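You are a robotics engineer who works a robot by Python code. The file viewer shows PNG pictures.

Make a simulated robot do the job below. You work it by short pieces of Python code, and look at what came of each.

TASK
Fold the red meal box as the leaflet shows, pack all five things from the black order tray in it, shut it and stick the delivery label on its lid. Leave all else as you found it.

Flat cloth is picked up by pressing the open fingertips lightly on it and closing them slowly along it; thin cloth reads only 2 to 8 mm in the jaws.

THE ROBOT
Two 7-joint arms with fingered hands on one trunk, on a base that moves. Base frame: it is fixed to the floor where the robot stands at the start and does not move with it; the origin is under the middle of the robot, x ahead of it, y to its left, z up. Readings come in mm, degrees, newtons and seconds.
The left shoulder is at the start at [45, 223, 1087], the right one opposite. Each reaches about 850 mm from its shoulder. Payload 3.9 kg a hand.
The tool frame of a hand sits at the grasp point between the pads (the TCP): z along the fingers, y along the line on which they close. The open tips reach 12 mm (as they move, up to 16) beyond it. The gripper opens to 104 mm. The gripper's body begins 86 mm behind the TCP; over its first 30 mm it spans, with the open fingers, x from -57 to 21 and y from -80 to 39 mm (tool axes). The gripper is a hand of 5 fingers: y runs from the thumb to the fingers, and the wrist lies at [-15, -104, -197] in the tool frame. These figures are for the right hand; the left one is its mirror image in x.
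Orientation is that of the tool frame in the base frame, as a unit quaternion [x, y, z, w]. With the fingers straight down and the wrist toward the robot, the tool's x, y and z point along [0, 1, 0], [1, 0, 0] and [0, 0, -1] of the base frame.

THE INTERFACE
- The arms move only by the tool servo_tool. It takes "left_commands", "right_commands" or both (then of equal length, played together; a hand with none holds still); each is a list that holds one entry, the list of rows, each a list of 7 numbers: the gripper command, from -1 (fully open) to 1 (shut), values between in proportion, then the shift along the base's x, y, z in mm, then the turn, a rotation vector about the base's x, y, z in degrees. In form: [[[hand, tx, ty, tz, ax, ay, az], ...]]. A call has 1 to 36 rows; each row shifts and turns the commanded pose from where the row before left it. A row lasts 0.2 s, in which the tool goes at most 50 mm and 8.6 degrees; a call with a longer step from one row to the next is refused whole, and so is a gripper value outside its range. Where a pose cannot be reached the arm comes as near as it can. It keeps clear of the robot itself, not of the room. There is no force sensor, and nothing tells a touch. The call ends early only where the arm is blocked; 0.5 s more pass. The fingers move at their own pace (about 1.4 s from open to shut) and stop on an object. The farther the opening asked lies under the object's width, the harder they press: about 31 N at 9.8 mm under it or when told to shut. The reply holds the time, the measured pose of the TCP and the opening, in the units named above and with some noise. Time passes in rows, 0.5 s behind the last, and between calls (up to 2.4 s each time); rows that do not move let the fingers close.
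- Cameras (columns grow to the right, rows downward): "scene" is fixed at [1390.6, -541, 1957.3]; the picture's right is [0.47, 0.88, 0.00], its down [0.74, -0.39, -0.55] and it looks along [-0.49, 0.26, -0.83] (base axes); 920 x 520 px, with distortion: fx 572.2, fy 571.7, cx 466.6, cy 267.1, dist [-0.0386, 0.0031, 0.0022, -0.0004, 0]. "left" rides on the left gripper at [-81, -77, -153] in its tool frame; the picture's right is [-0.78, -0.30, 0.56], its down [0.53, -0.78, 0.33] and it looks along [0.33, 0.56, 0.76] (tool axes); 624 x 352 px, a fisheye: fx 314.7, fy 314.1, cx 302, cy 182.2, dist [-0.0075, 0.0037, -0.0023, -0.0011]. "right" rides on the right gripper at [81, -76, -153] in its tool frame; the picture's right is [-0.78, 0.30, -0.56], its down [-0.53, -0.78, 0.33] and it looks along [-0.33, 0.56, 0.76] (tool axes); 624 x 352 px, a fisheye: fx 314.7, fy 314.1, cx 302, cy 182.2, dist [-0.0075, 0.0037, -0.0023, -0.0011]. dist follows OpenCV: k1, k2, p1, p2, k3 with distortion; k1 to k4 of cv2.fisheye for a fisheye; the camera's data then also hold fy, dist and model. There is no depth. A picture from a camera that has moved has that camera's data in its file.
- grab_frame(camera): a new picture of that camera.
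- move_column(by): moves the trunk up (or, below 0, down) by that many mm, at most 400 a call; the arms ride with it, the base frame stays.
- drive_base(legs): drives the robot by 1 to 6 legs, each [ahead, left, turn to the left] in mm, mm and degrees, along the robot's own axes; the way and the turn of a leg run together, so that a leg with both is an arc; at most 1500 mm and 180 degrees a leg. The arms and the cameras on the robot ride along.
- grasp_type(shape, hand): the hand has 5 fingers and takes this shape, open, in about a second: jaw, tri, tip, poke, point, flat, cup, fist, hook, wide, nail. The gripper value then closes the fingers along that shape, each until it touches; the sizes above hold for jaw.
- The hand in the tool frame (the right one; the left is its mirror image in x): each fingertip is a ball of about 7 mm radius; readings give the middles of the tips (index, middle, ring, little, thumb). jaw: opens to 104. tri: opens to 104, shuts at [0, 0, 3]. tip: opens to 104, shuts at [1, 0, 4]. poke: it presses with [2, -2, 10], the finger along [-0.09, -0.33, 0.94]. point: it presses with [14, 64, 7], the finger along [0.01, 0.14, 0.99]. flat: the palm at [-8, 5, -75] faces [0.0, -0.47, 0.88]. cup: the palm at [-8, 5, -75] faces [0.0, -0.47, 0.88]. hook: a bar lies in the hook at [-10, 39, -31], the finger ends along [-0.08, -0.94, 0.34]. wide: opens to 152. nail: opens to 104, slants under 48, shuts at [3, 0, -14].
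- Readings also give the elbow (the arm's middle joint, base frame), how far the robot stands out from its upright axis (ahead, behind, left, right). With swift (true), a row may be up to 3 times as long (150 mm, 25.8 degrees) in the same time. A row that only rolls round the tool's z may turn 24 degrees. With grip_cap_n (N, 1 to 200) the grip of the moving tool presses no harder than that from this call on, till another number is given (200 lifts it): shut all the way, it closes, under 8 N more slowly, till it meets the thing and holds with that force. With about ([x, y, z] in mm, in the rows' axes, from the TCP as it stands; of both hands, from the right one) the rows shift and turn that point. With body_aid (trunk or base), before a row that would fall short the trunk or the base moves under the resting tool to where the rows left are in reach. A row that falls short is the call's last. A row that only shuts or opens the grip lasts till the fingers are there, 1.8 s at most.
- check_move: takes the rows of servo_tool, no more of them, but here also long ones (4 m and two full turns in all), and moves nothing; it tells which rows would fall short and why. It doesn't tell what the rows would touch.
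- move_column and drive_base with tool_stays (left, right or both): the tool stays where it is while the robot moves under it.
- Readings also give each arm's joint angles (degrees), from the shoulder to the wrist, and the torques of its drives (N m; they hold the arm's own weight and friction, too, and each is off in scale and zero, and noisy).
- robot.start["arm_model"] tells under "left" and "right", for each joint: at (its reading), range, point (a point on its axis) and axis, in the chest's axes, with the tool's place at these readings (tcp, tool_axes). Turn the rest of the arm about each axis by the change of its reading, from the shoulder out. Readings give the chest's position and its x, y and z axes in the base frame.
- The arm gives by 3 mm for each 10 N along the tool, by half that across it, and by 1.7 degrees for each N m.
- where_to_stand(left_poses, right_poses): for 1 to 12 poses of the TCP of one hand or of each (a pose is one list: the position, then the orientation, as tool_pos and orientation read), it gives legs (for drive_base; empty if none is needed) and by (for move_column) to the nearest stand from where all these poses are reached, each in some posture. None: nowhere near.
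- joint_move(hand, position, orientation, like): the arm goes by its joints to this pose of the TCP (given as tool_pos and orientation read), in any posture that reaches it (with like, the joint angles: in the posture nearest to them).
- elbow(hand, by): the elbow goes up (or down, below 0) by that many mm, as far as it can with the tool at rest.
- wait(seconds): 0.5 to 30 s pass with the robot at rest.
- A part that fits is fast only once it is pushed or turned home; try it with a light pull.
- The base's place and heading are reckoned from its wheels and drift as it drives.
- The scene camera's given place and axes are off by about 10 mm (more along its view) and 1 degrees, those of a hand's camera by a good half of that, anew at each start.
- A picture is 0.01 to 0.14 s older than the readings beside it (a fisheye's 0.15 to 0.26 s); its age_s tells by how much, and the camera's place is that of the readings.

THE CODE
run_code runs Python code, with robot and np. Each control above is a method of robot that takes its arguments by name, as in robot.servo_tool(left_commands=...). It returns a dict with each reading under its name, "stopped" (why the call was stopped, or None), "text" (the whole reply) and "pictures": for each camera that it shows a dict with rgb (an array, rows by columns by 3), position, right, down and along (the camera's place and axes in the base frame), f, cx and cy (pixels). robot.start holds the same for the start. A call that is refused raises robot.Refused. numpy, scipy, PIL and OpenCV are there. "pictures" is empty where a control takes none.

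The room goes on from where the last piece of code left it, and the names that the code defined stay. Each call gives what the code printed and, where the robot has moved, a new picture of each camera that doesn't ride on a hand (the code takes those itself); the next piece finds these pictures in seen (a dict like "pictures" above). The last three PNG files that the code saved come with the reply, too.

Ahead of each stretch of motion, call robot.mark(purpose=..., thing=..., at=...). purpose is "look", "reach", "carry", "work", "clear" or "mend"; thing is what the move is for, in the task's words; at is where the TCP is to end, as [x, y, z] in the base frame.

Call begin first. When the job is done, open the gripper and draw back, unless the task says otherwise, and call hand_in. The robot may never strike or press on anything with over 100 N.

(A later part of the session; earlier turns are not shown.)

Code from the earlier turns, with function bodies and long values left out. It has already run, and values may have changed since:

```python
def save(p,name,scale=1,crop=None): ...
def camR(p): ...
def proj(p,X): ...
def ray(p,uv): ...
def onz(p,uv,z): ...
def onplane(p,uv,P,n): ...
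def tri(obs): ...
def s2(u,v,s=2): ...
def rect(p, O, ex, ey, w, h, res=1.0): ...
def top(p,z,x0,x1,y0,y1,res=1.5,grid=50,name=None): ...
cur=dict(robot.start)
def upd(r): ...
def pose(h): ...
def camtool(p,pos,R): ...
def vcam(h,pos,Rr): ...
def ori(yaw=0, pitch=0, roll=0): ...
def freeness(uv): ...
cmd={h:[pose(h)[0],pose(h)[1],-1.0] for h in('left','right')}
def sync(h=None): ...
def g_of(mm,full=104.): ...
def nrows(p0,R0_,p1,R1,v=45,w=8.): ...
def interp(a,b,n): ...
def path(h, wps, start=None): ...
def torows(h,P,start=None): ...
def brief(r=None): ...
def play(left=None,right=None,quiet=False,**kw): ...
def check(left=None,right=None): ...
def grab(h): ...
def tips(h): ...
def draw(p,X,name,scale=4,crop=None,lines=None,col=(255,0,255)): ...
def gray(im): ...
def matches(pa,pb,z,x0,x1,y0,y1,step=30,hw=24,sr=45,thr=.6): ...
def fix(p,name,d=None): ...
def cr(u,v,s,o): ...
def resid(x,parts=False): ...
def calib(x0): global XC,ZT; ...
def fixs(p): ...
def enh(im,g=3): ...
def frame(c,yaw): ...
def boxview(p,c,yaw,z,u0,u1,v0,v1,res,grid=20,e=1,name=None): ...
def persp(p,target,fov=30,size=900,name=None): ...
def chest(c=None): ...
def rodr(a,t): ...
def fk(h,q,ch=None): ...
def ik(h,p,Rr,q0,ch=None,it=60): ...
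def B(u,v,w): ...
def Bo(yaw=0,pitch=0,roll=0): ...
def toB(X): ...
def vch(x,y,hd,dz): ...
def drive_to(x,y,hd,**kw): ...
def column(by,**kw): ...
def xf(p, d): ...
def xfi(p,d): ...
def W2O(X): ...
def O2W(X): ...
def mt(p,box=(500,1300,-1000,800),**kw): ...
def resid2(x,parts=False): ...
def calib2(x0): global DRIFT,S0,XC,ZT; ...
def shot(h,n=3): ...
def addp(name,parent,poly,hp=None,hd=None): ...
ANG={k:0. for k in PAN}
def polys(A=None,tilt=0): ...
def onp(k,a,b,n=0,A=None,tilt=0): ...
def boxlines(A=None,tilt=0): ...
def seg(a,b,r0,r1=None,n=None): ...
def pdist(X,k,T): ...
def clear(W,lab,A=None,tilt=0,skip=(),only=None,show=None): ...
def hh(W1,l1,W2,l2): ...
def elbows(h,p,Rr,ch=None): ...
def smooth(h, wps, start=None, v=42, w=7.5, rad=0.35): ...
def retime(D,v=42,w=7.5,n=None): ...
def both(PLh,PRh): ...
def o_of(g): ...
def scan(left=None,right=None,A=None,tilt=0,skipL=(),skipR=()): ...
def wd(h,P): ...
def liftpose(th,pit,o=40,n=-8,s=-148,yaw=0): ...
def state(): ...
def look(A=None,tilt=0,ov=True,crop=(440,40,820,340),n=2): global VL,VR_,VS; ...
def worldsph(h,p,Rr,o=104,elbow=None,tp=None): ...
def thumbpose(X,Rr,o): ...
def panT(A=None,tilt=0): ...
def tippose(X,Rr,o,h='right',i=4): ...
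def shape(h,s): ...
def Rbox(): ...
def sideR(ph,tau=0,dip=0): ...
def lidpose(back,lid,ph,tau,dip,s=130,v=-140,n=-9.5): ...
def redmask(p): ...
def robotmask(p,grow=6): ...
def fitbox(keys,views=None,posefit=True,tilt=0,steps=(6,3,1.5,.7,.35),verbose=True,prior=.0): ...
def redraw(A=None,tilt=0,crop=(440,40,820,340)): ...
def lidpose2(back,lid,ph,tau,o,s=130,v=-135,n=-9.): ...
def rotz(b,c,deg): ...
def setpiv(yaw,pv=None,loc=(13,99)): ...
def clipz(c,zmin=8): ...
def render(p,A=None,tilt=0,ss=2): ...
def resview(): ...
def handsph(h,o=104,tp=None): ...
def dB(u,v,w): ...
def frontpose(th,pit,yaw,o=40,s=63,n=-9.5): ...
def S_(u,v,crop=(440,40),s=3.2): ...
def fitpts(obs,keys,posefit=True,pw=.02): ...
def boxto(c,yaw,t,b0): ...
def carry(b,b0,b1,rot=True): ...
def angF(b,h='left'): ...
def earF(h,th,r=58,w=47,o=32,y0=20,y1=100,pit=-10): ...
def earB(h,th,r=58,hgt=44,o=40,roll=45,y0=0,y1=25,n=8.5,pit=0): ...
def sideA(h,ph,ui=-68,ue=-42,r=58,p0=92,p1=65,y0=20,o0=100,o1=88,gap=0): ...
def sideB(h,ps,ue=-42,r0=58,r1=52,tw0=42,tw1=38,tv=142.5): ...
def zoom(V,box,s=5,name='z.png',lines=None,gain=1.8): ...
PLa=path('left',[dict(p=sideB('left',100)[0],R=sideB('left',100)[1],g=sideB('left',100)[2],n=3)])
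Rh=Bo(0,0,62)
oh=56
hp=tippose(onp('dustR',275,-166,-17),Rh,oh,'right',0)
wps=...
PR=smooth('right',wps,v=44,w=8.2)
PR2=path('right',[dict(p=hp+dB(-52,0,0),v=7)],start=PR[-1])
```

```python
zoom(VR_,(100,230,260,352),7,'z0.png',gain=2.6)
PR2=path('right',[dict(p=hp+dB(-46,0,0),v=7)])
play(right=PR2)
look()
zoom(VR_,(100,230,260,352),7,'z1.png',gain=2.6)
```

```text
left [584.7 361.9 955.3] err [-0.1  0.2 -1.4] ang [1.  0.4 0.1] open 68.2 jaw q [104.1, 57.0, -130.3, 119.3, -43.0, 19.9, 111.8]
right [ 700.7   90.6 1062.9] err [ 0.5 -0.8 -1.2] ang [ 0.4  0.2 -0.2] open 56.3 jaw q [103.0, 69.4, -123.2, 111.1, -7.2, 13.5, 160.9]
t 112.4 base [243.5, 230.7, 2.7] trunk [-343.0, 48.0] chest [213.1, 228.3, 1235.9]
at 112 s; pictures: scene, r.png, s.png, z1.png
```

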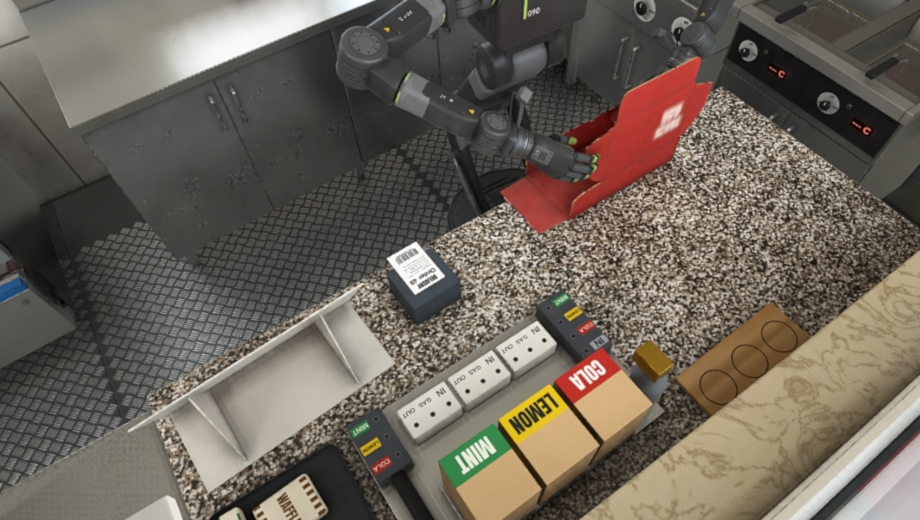

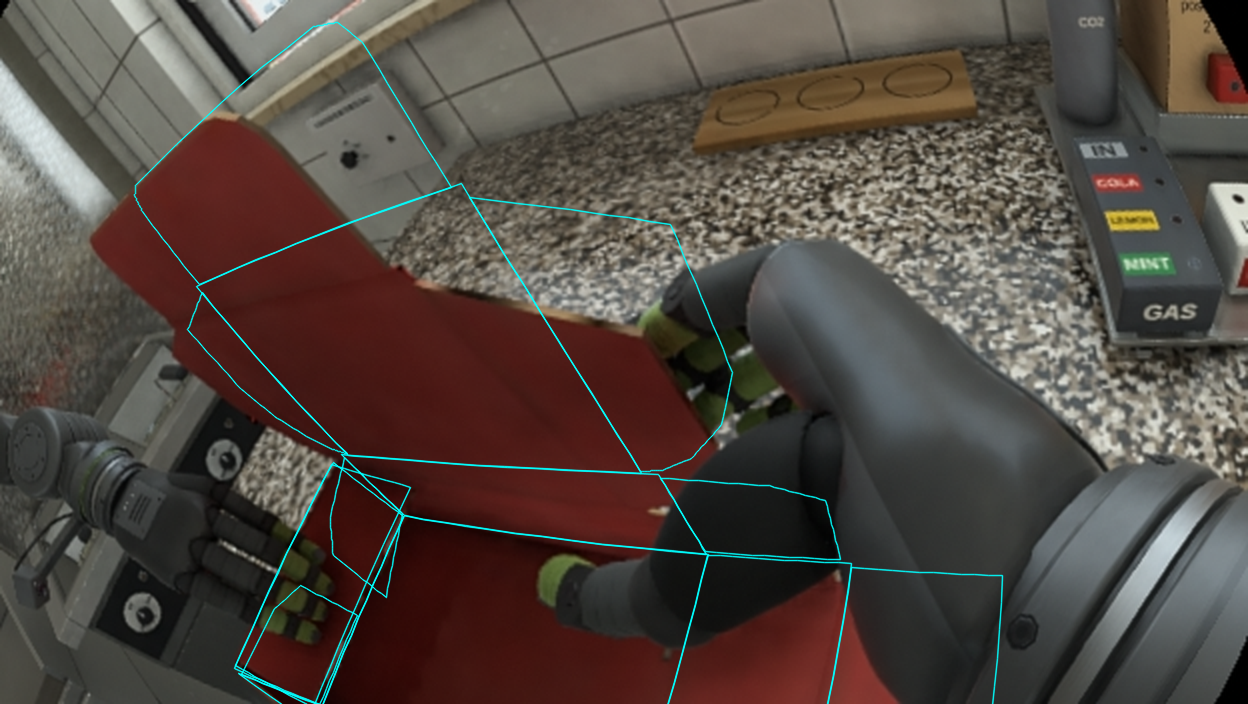

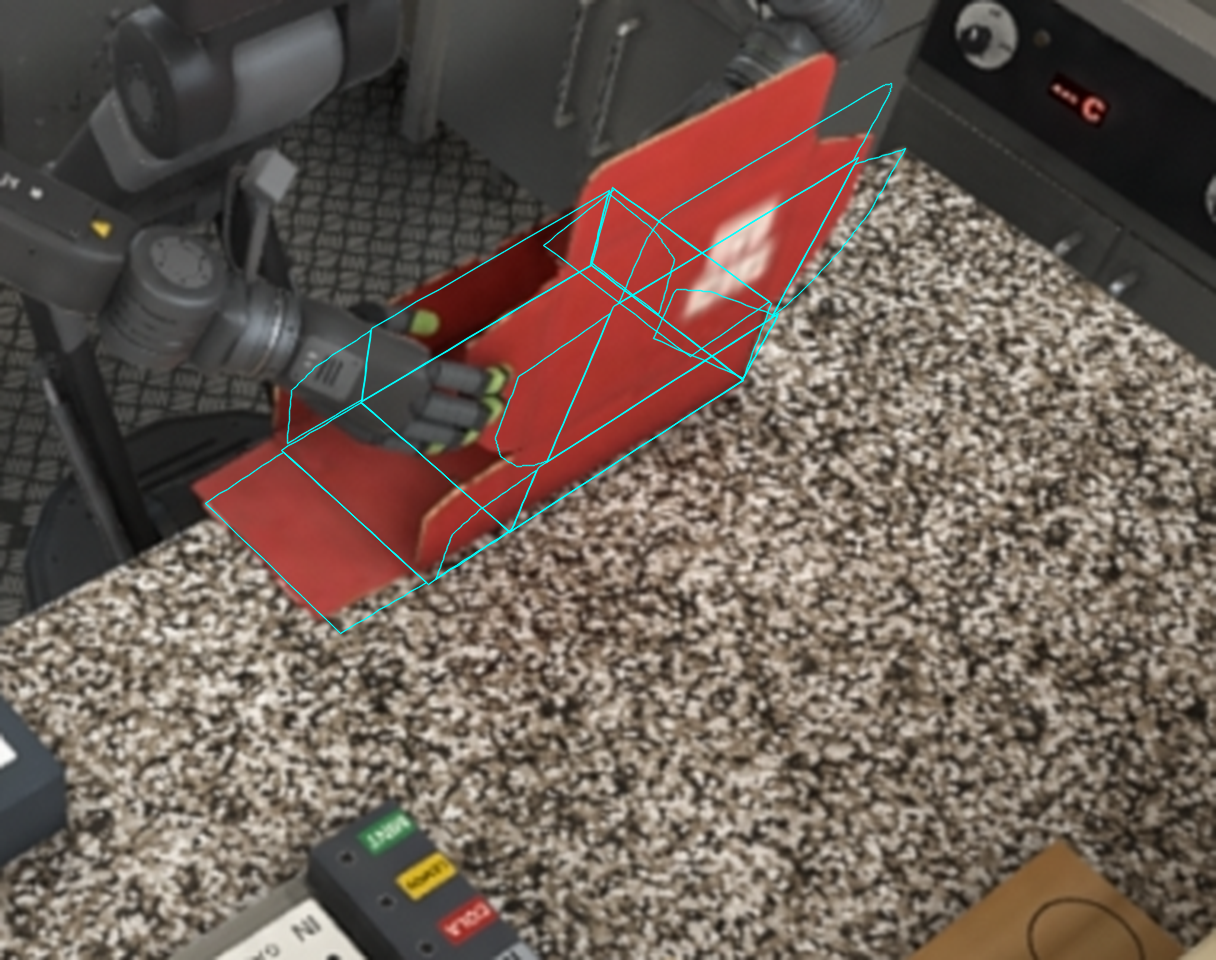

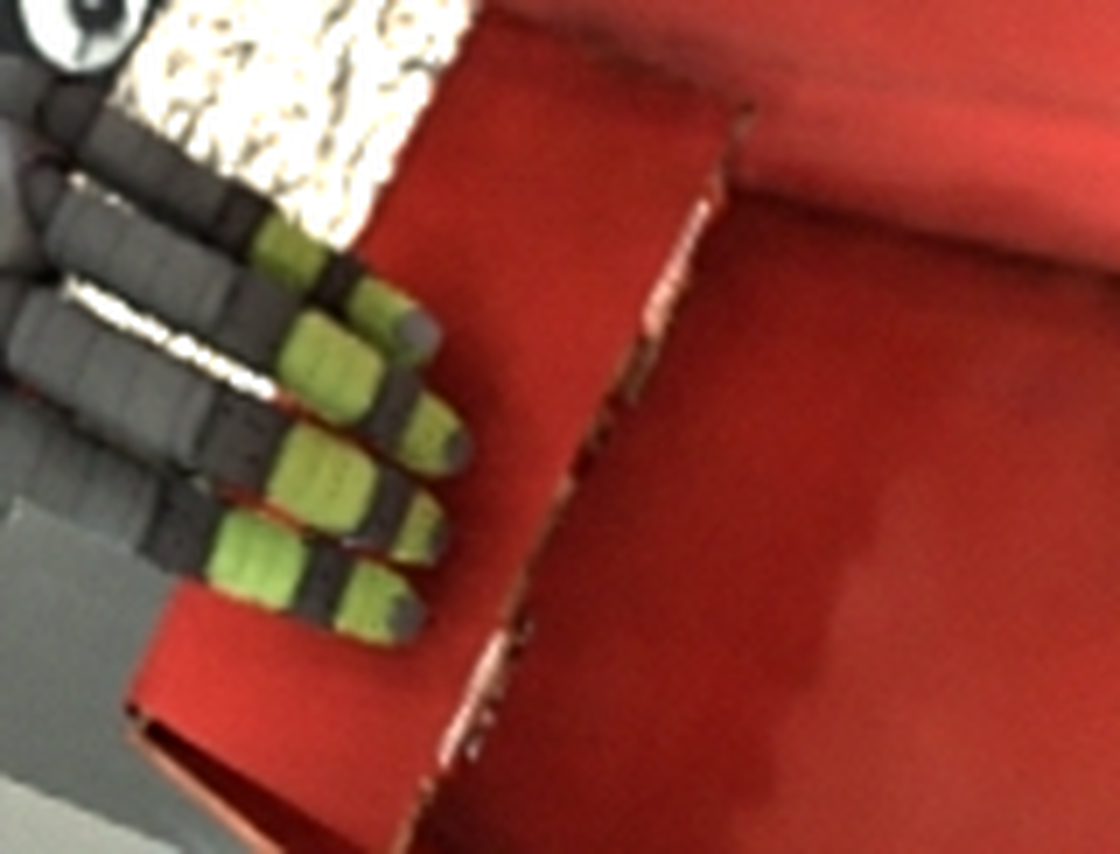

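```python
Z=lambda u,v,o,s: (o[0]+(u+.5)/s-.5,o[1]+(v+.5)/s-.5)
ANG.update(beL=92,back=89,lid=4)
fitpts([(VS,'inR',(80,-301),S_(322,622)),(VS,'inR',(-80,-301),S_(195,487)),(VS,'tuck',(411,110),S_(831,56)),(VR_,'inL',(80,301),Z(750,108,(100,230),7)),(VR_,'front',(-167.5,132),Z(133,722,(100,230),7)),(VR_,'sideR',(86,-218),s2(838,578)),(VR_,'lid',(169,-123),s2(648,512))],['sideL','inL','back','lid'],True)
redraw()
```

```text
rms 2.23 c [634.  255.8 880.2] yaw 6.4 {'sideL': 86.9, 'inL': 106.9, 'back': 92.9, 'lid': -0.9}
at 112 s; pictures: l.png, r.png, s.png
```

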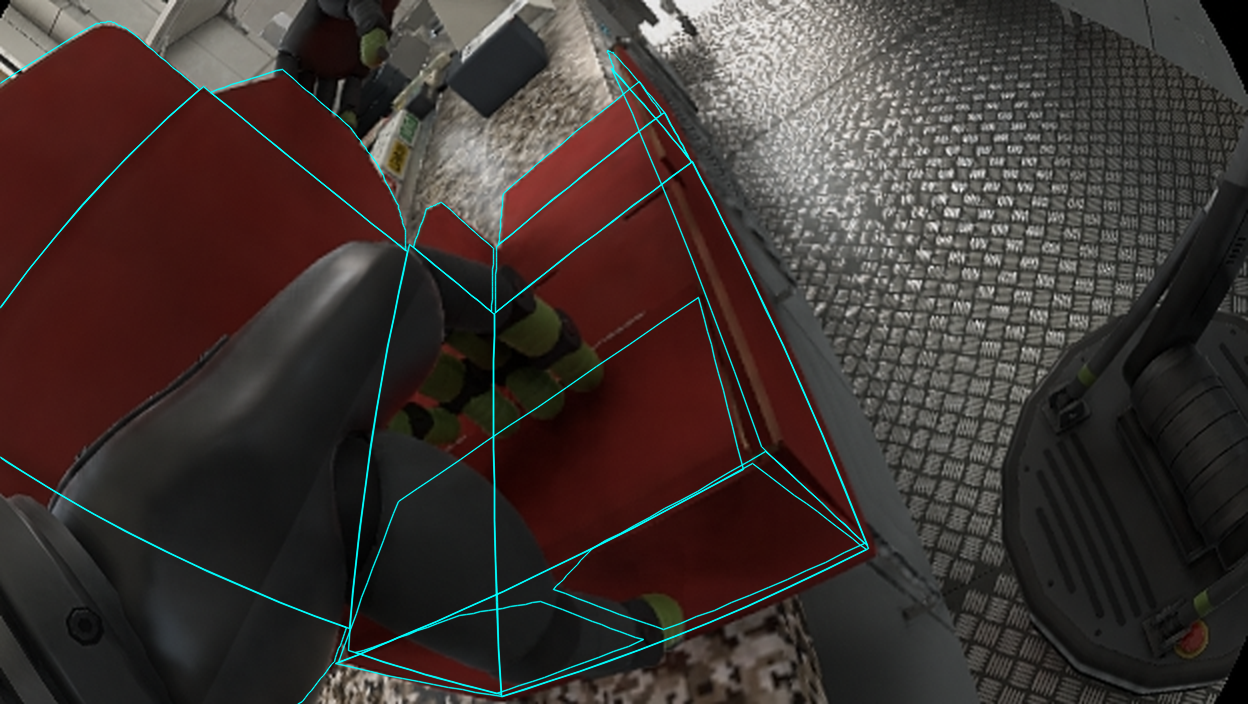

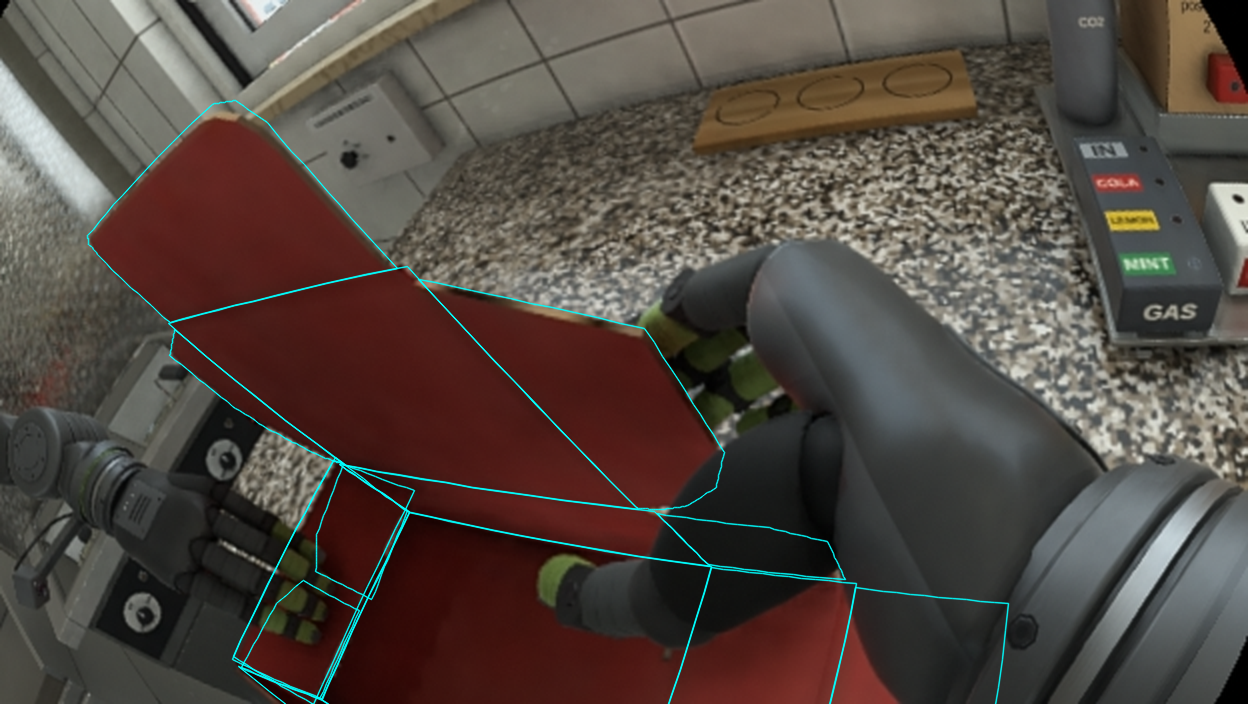

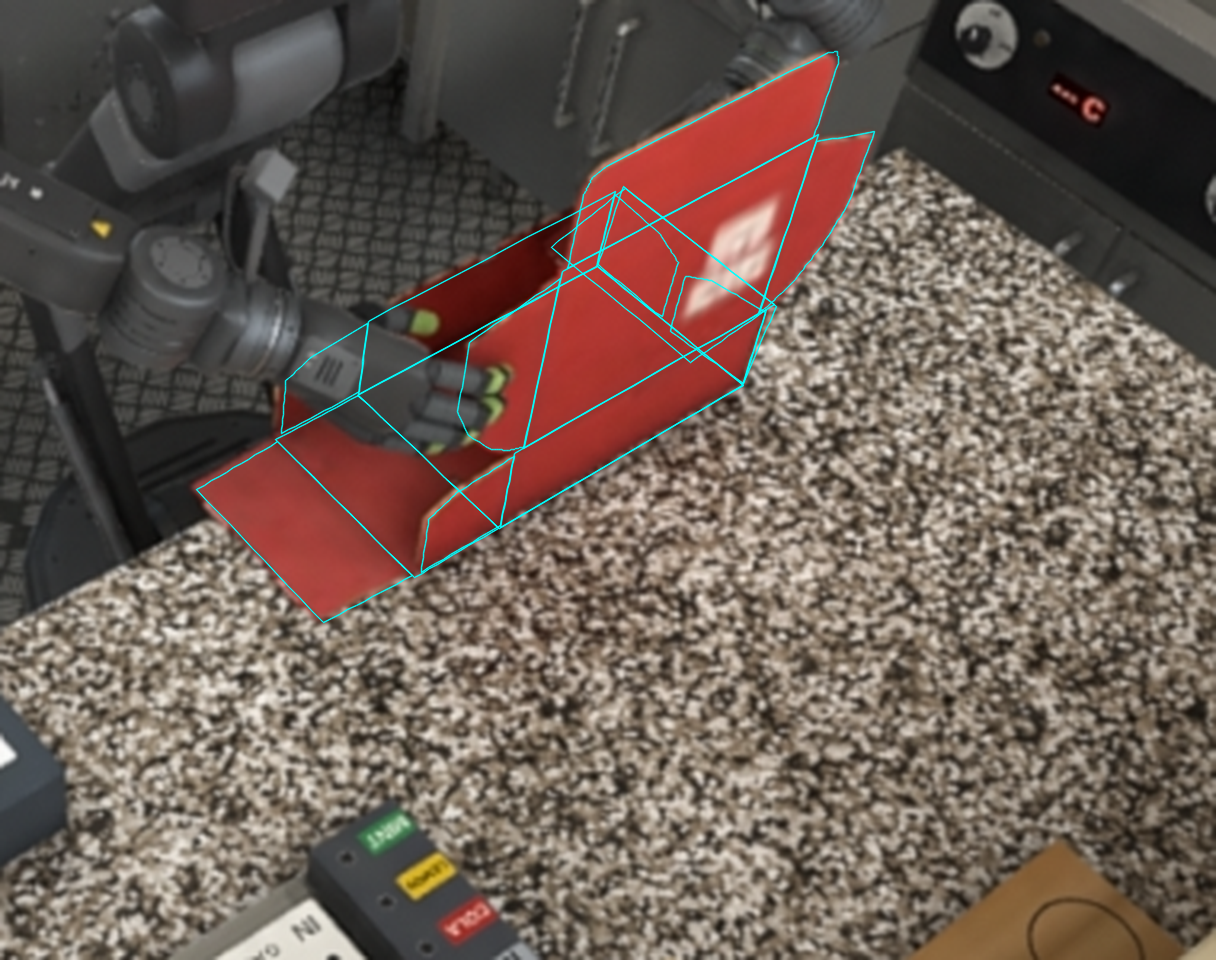

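```python
fitpts([(VS,'inR',(80,-301),S_(322,622)),(VS,'inR',(-80,-301),S_(195,487)),(VS,'tuck',(411,110),S_(831,56)),(VL,'base',(-87.5,134),s2(876,553)),(VL,'front',(-167.5,132),s2(782,446)),(VL,'inL',(-80,301),s2(692,282)),(VR_,'sideR',(86,-218),s2(838,578)),(VR_,'lid',(169,-123),s2(648,512))],['front','inL','back','lid'],True)
ANG['sideL']=90
from PIL import Image
a=Image.open('z0.png'); zoom(VR_,(100,230,260,352),7,'z1.png',gain=2.6); b=Image.open('z1.png')
c=Image.new('RGB',(a.width*2,a.height)); c.paste(a,(0,0)); c.paste(b,(a.width,0)); c.resize((a.width*2*6//10,a.height*6//10)).save('z.png')
zoom(VR_,(100,230,260,352),7,'z2.png',boxlines({'beL':113}),gain=2.6)
print(toB(pose('left')[0]))
```

```text
rms 2.07 c [632.7 257.5 880.2] yaw 6.5 {'front': 86.8, 'inL': 102.2, 'back': 92.1, 'lid': 0.1}
[-35.9 109.2  75.1]
at 112 s; pictures: z1.png, z.png, z2.png
```

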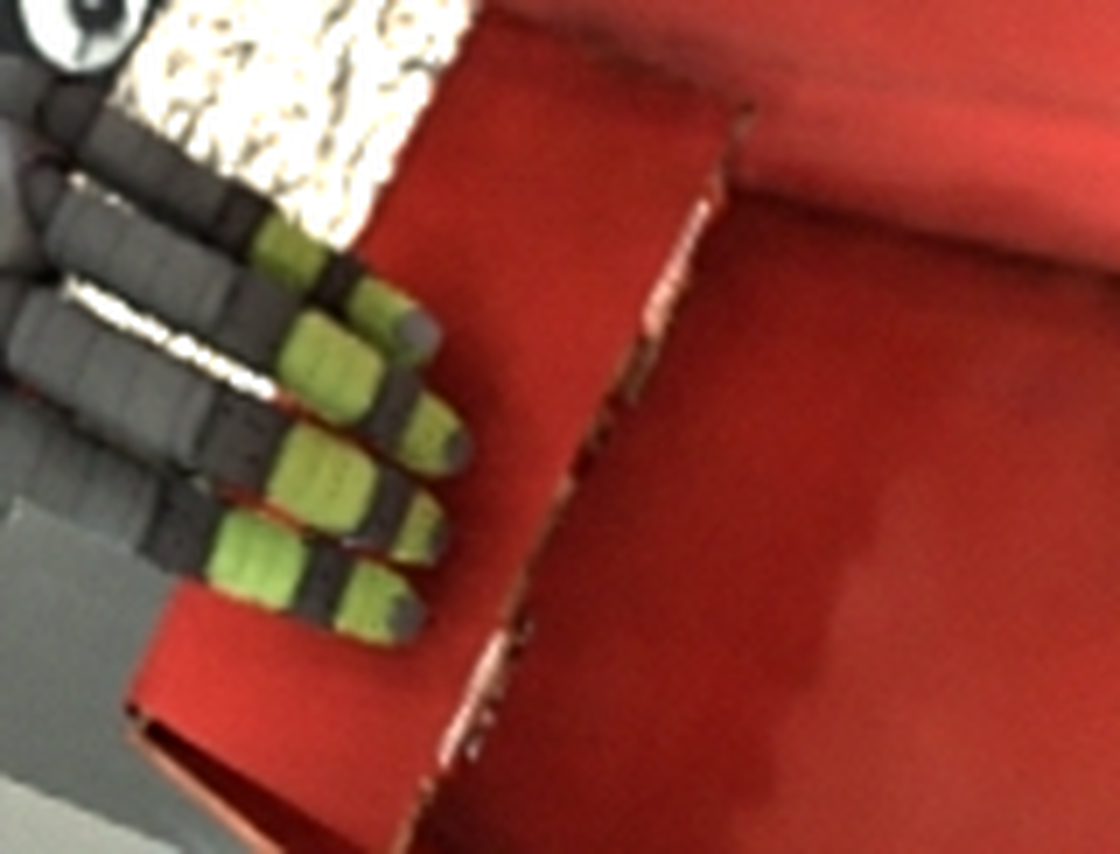

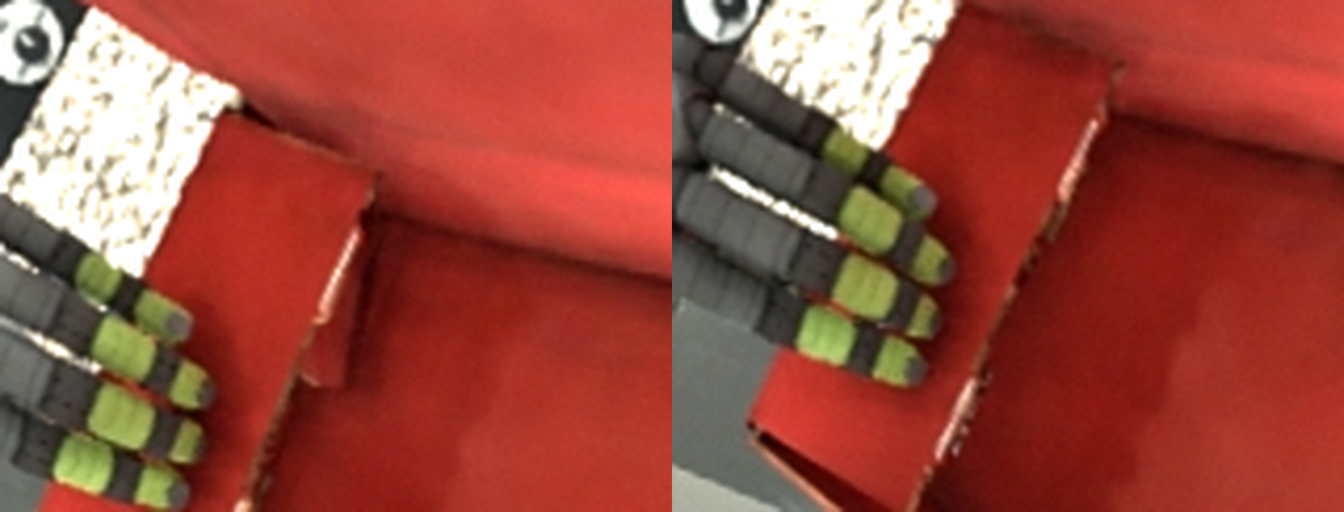

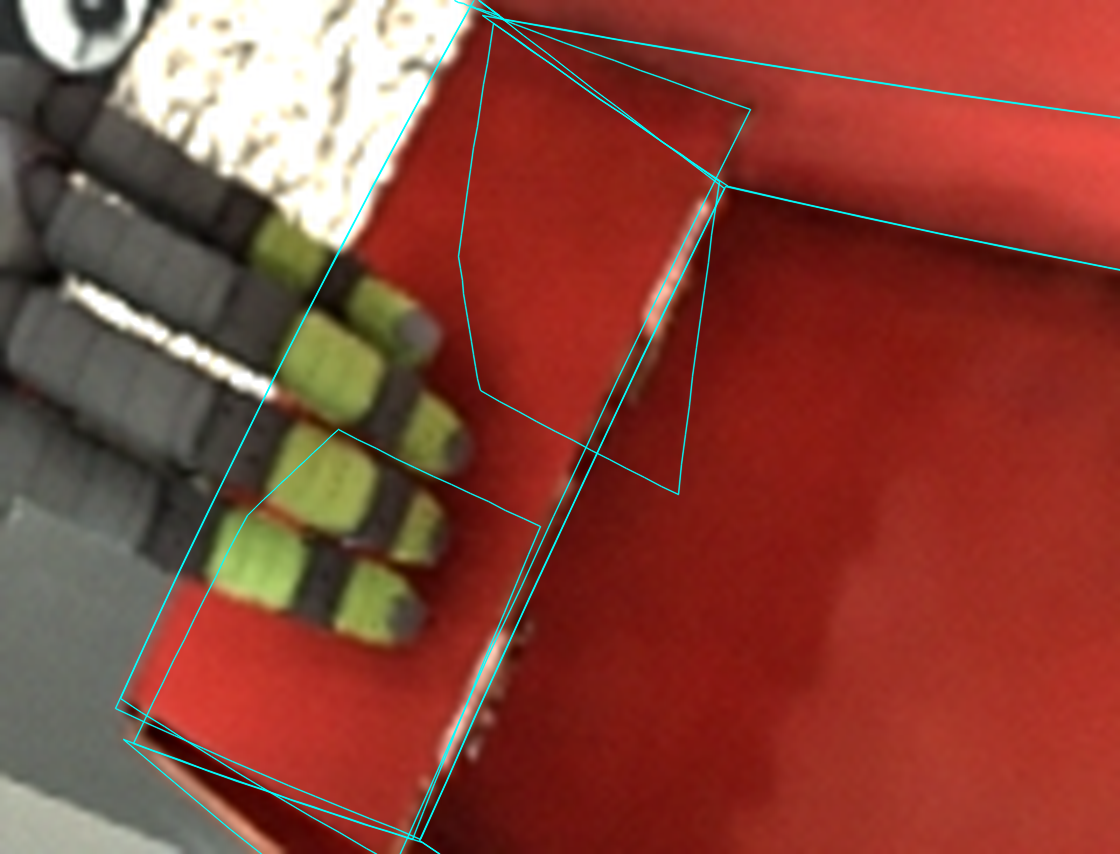

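```python
sync('left'); cmd['left'][2]=g_of(68)
Pa=retime([cmd['left']]+[sideB('left',p) for p in np.linspace(125,150,6)],v=10,w=6.0)
PRb=path('right',[dict(p=hp+dB(-36,0,0),n=3)])
robot.mark(purpose='work',thing='inner flap of the left side wall of the red meal box',at=sideB('left',180)[0].round().tolist())
r=play(left=Pa,right=PRb)
e=np.linalg.norm(pose('left')[0]-cmd['left'][0])
if not r['stopped'] and e<6 and abs(cur['left_opening']-o_of(cmd['left'][2]))<7:
    Pb=retime([cmd['left']]+[sideB('left',p) for p in np.linspace(155,180,6)],v=8,w=5.0)
    play(left=Pb)
look({'inL':178,'back':88})
print(toB(pose('left')[0]))
```

```text
left [582.5 371.6 926.3] err [-1.2  1.6 -0.2] ang [0.3 0.1 0.2] open 31.1 jaw q [105.9, 52.5, -133.0, 117.6, -51.6, 22.9, 120.9]
right [ 710.3   94.  1063. ] err [ 0.4 -0.4 -1.1] ang [ 0.4  0.2 -0.2] open 56.1 jaw q [105.6, 68.0, -124.3, 110.1, -7.3, 14.0, 162.7]
t 114.7 base [243.5, 230.8, 2.7] trunk [-342.0, 49.0] chest [215.4, 228.3, 1227.8]
left [583.8 380.2 923.4] err [ 1.5 -1.4  3.2] ang [-0.1  0.1  0.1] open 22.8 jaw q [115.0, 40.0, -141.2, 118.2, -67.6, 24.4, 145.9]
right [ 709.8   91.4 1064.6] err [-0.1 -3.   0.5] ang [ 0.4  0.2 -0.2] open 56.1 jaw q [104.5, 68.0, -123.7, 109.9, -7.0, 13.9, 162.1]
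t 116.0 base [243.5, 230.7, 2.7] trunk [-342.0, 49.0] chest [214.5, 227.9, 1230.6]
[-34.7 127.5  43.2]
at 116 s; pictures: scene, l.png, r.png, s.png
```

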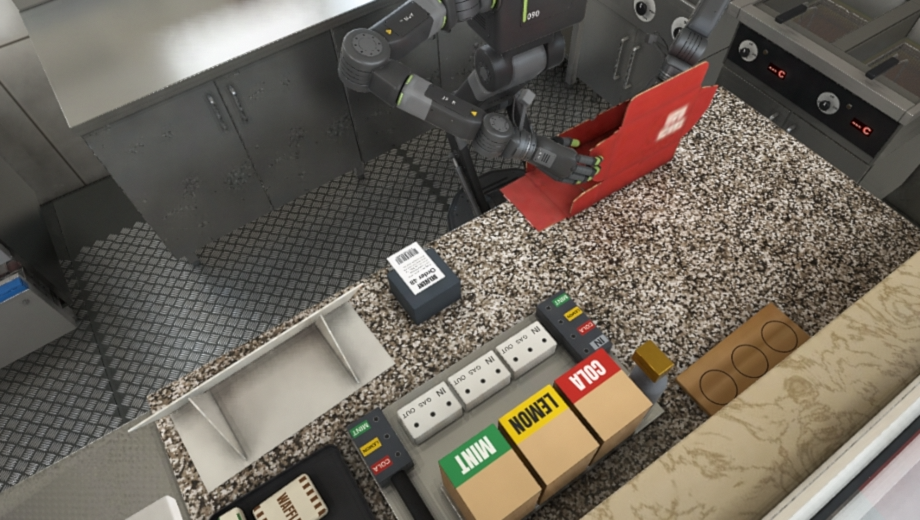

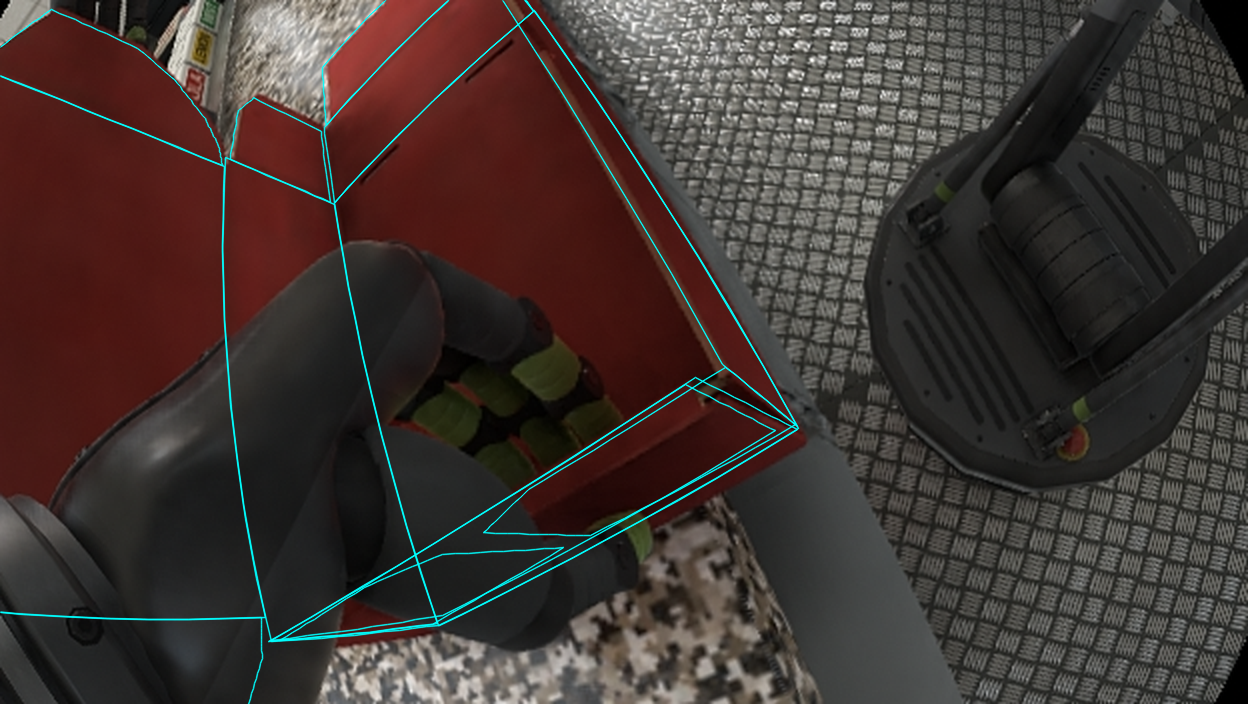

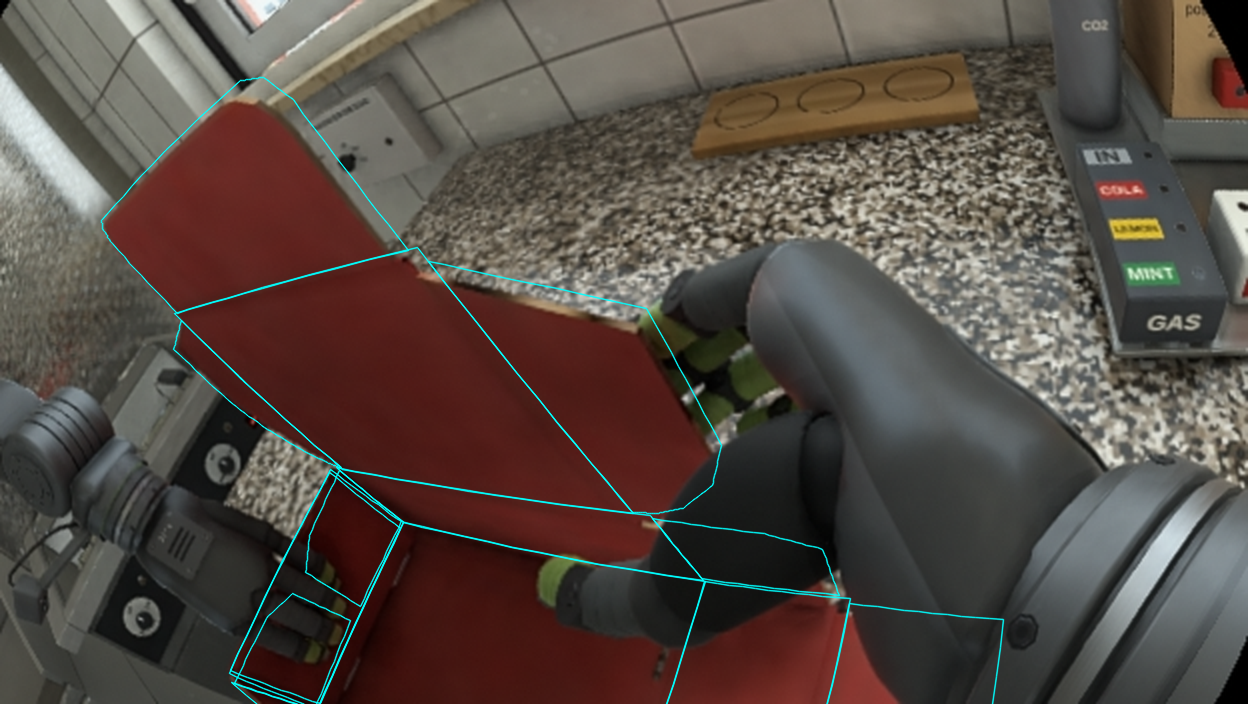

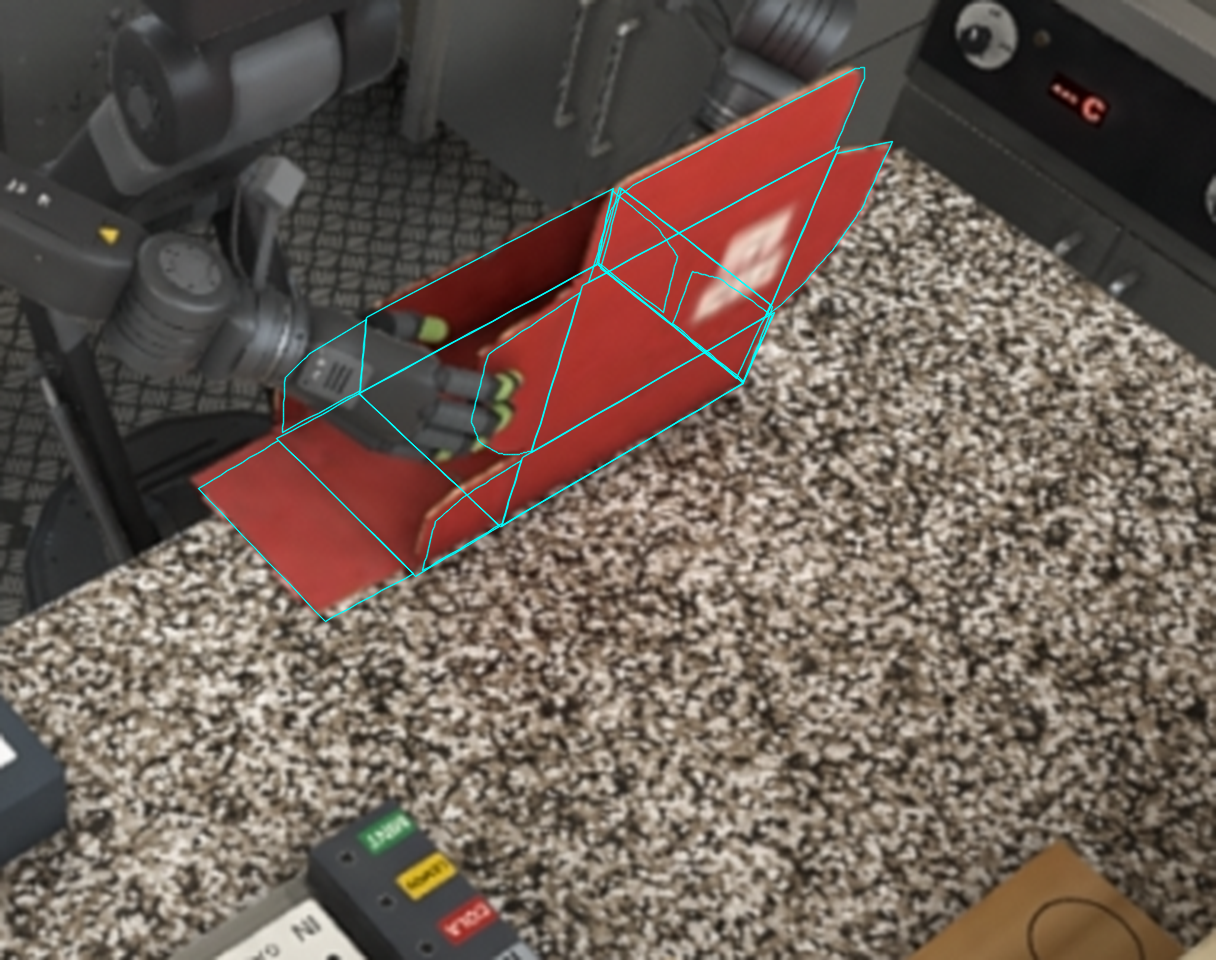

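```python
zoom(VR_,(110,220,250,352),7,'z1.png',gain=2.6)
zoom(VL,(170,150,430,340),4.6,'z2.png',gain=2.2)
print(cur['left_fingertips'],cur['left_joint torques'])
p,Rr=pose('left'); print([toB(p+Rr.apply(t)).round(1) for t in np.array(cur['left_fingertips'])])
```

```text
[[-5.5, 17.2, 2.9], [11.4, 18.9, 3.3], [26.7, 18.7, 0.3], [41.5, 15.9, -12.0], [-0.9, -16.3, 2.3]] [7.92, -2.96, 4.23, -0.41, -0.32, 0.38, 0.01]
[array([-40.2, 110.8,  38. ]), array([-23.3, 109.2,  37.3]), array([ -8. , 109. ,  40.3]), array([  6.8, 110.1,  52.8]), array([-35.6, 143.9,  43.2])]
at 116 s; pictures: z1.png, z2.png
```

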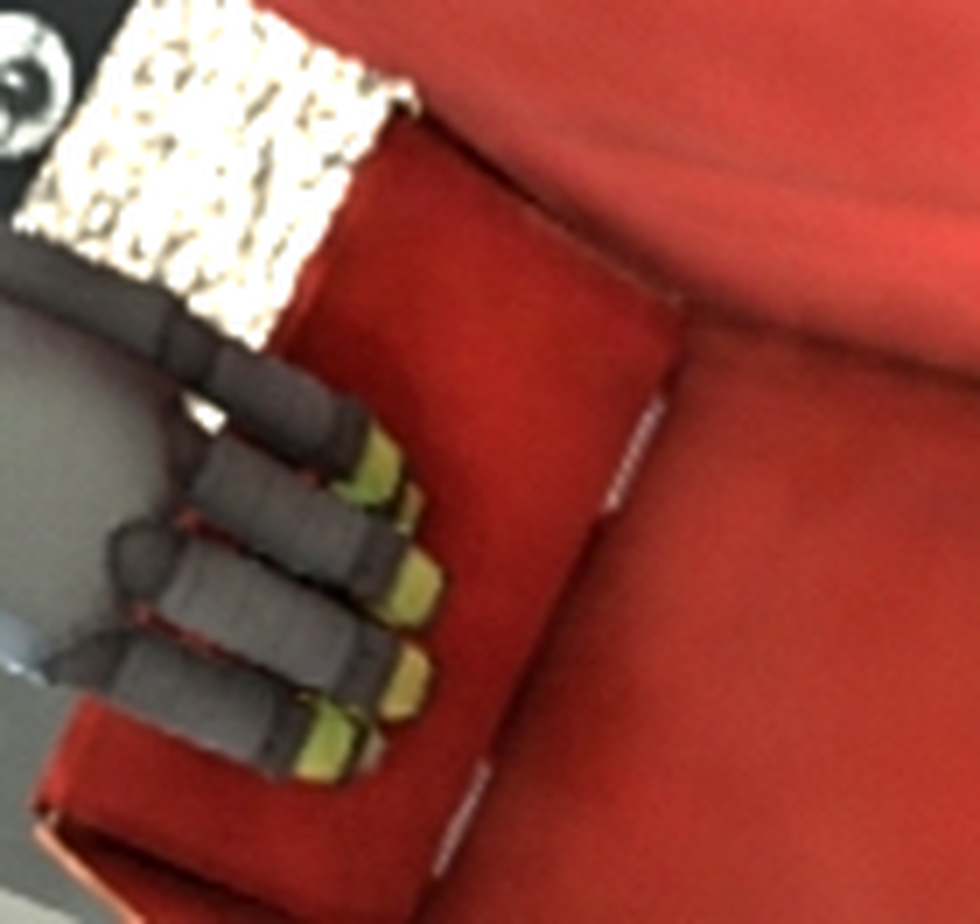

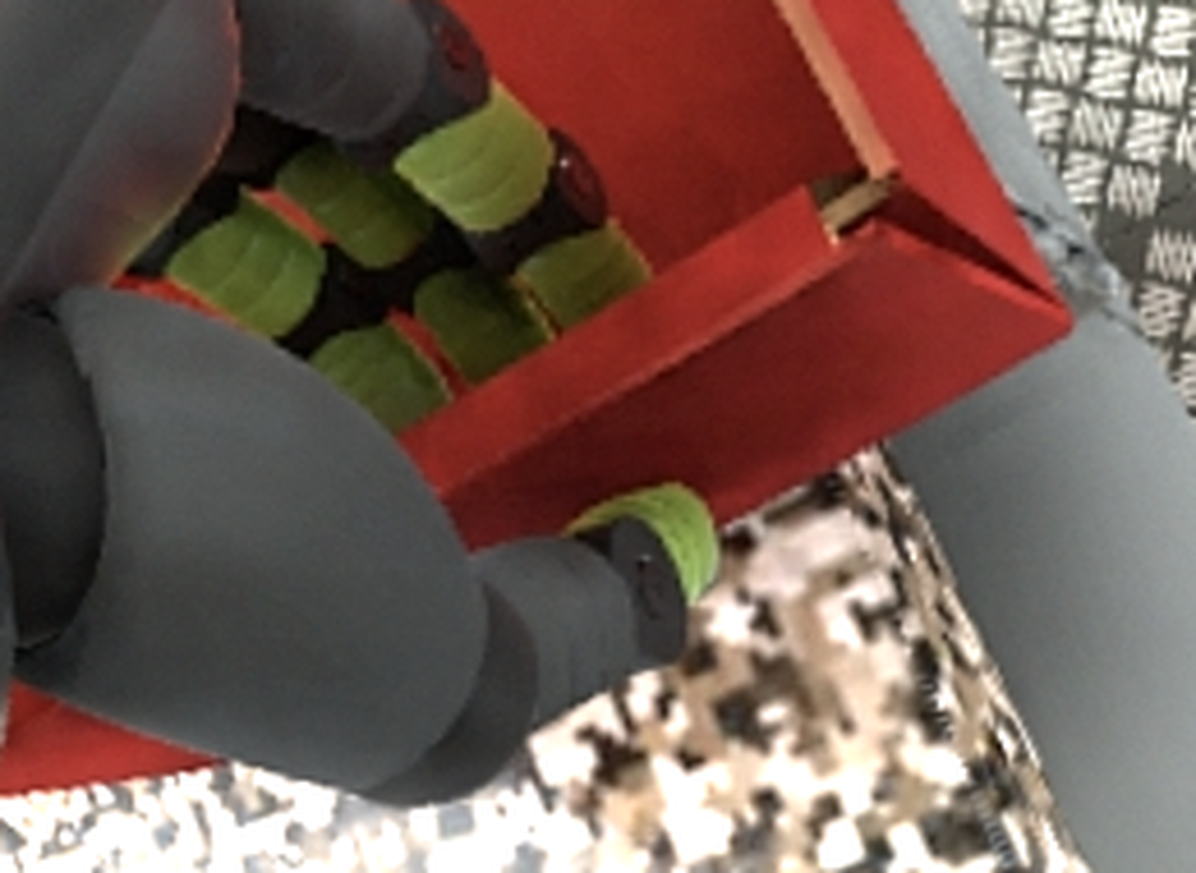

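```python
p,Rr=pose('left')
Pc=path('left',[dict(p=p+dB(0,3,2),g=1.0,n=2),dict(n=3)])
play(left=Pc,grip_cap_n=200)
look({'inL':178,'back':88})
zoom(VR_,(110,220,250,352),7,'z1.png',gain=2.6)
zoom(VL,(170,150,430,340),4.6,'z2.png',gain=2.2)
p,Rr=pose('left'); print([toB(p+Rr.apply(t)).round(1) for t in np.array(cur['left_fingertips'])])
```

```text
left [582.7 384.5 925.5] err [-0.8  1.3  0.1] ang [-0.2  0.2 -0. ] open 15.9 jaw q [113.8, 42.3, -138.6, 118.3, -69.5, 27.3, 146.7]
right [ 710.2   93.1 1063.2] err [ 0.3 -1.3 -0.9] ang [ 0.4  0.2 -0.2] open 56.1 jaw q [104.8, 68.0, -123.8, 109.9, -7.1, 13.9, 162.2]
t 117.5 base [243.5, 230.8, 2.7] trunk [-342.0, 49.0] chest [214.5, 228.1, 1229.1]
[array([-39.9, 117. ,  40.3]), array([-25.9, 116. ,  39.9]), array([ -8.7, 116. ,  45.2]), array([  7. , 116.4,  54.4]), array([-36.1, 146.3,  45.1])]
at 118 s; pictures: scene, s.png, z1.png, z2.png
```

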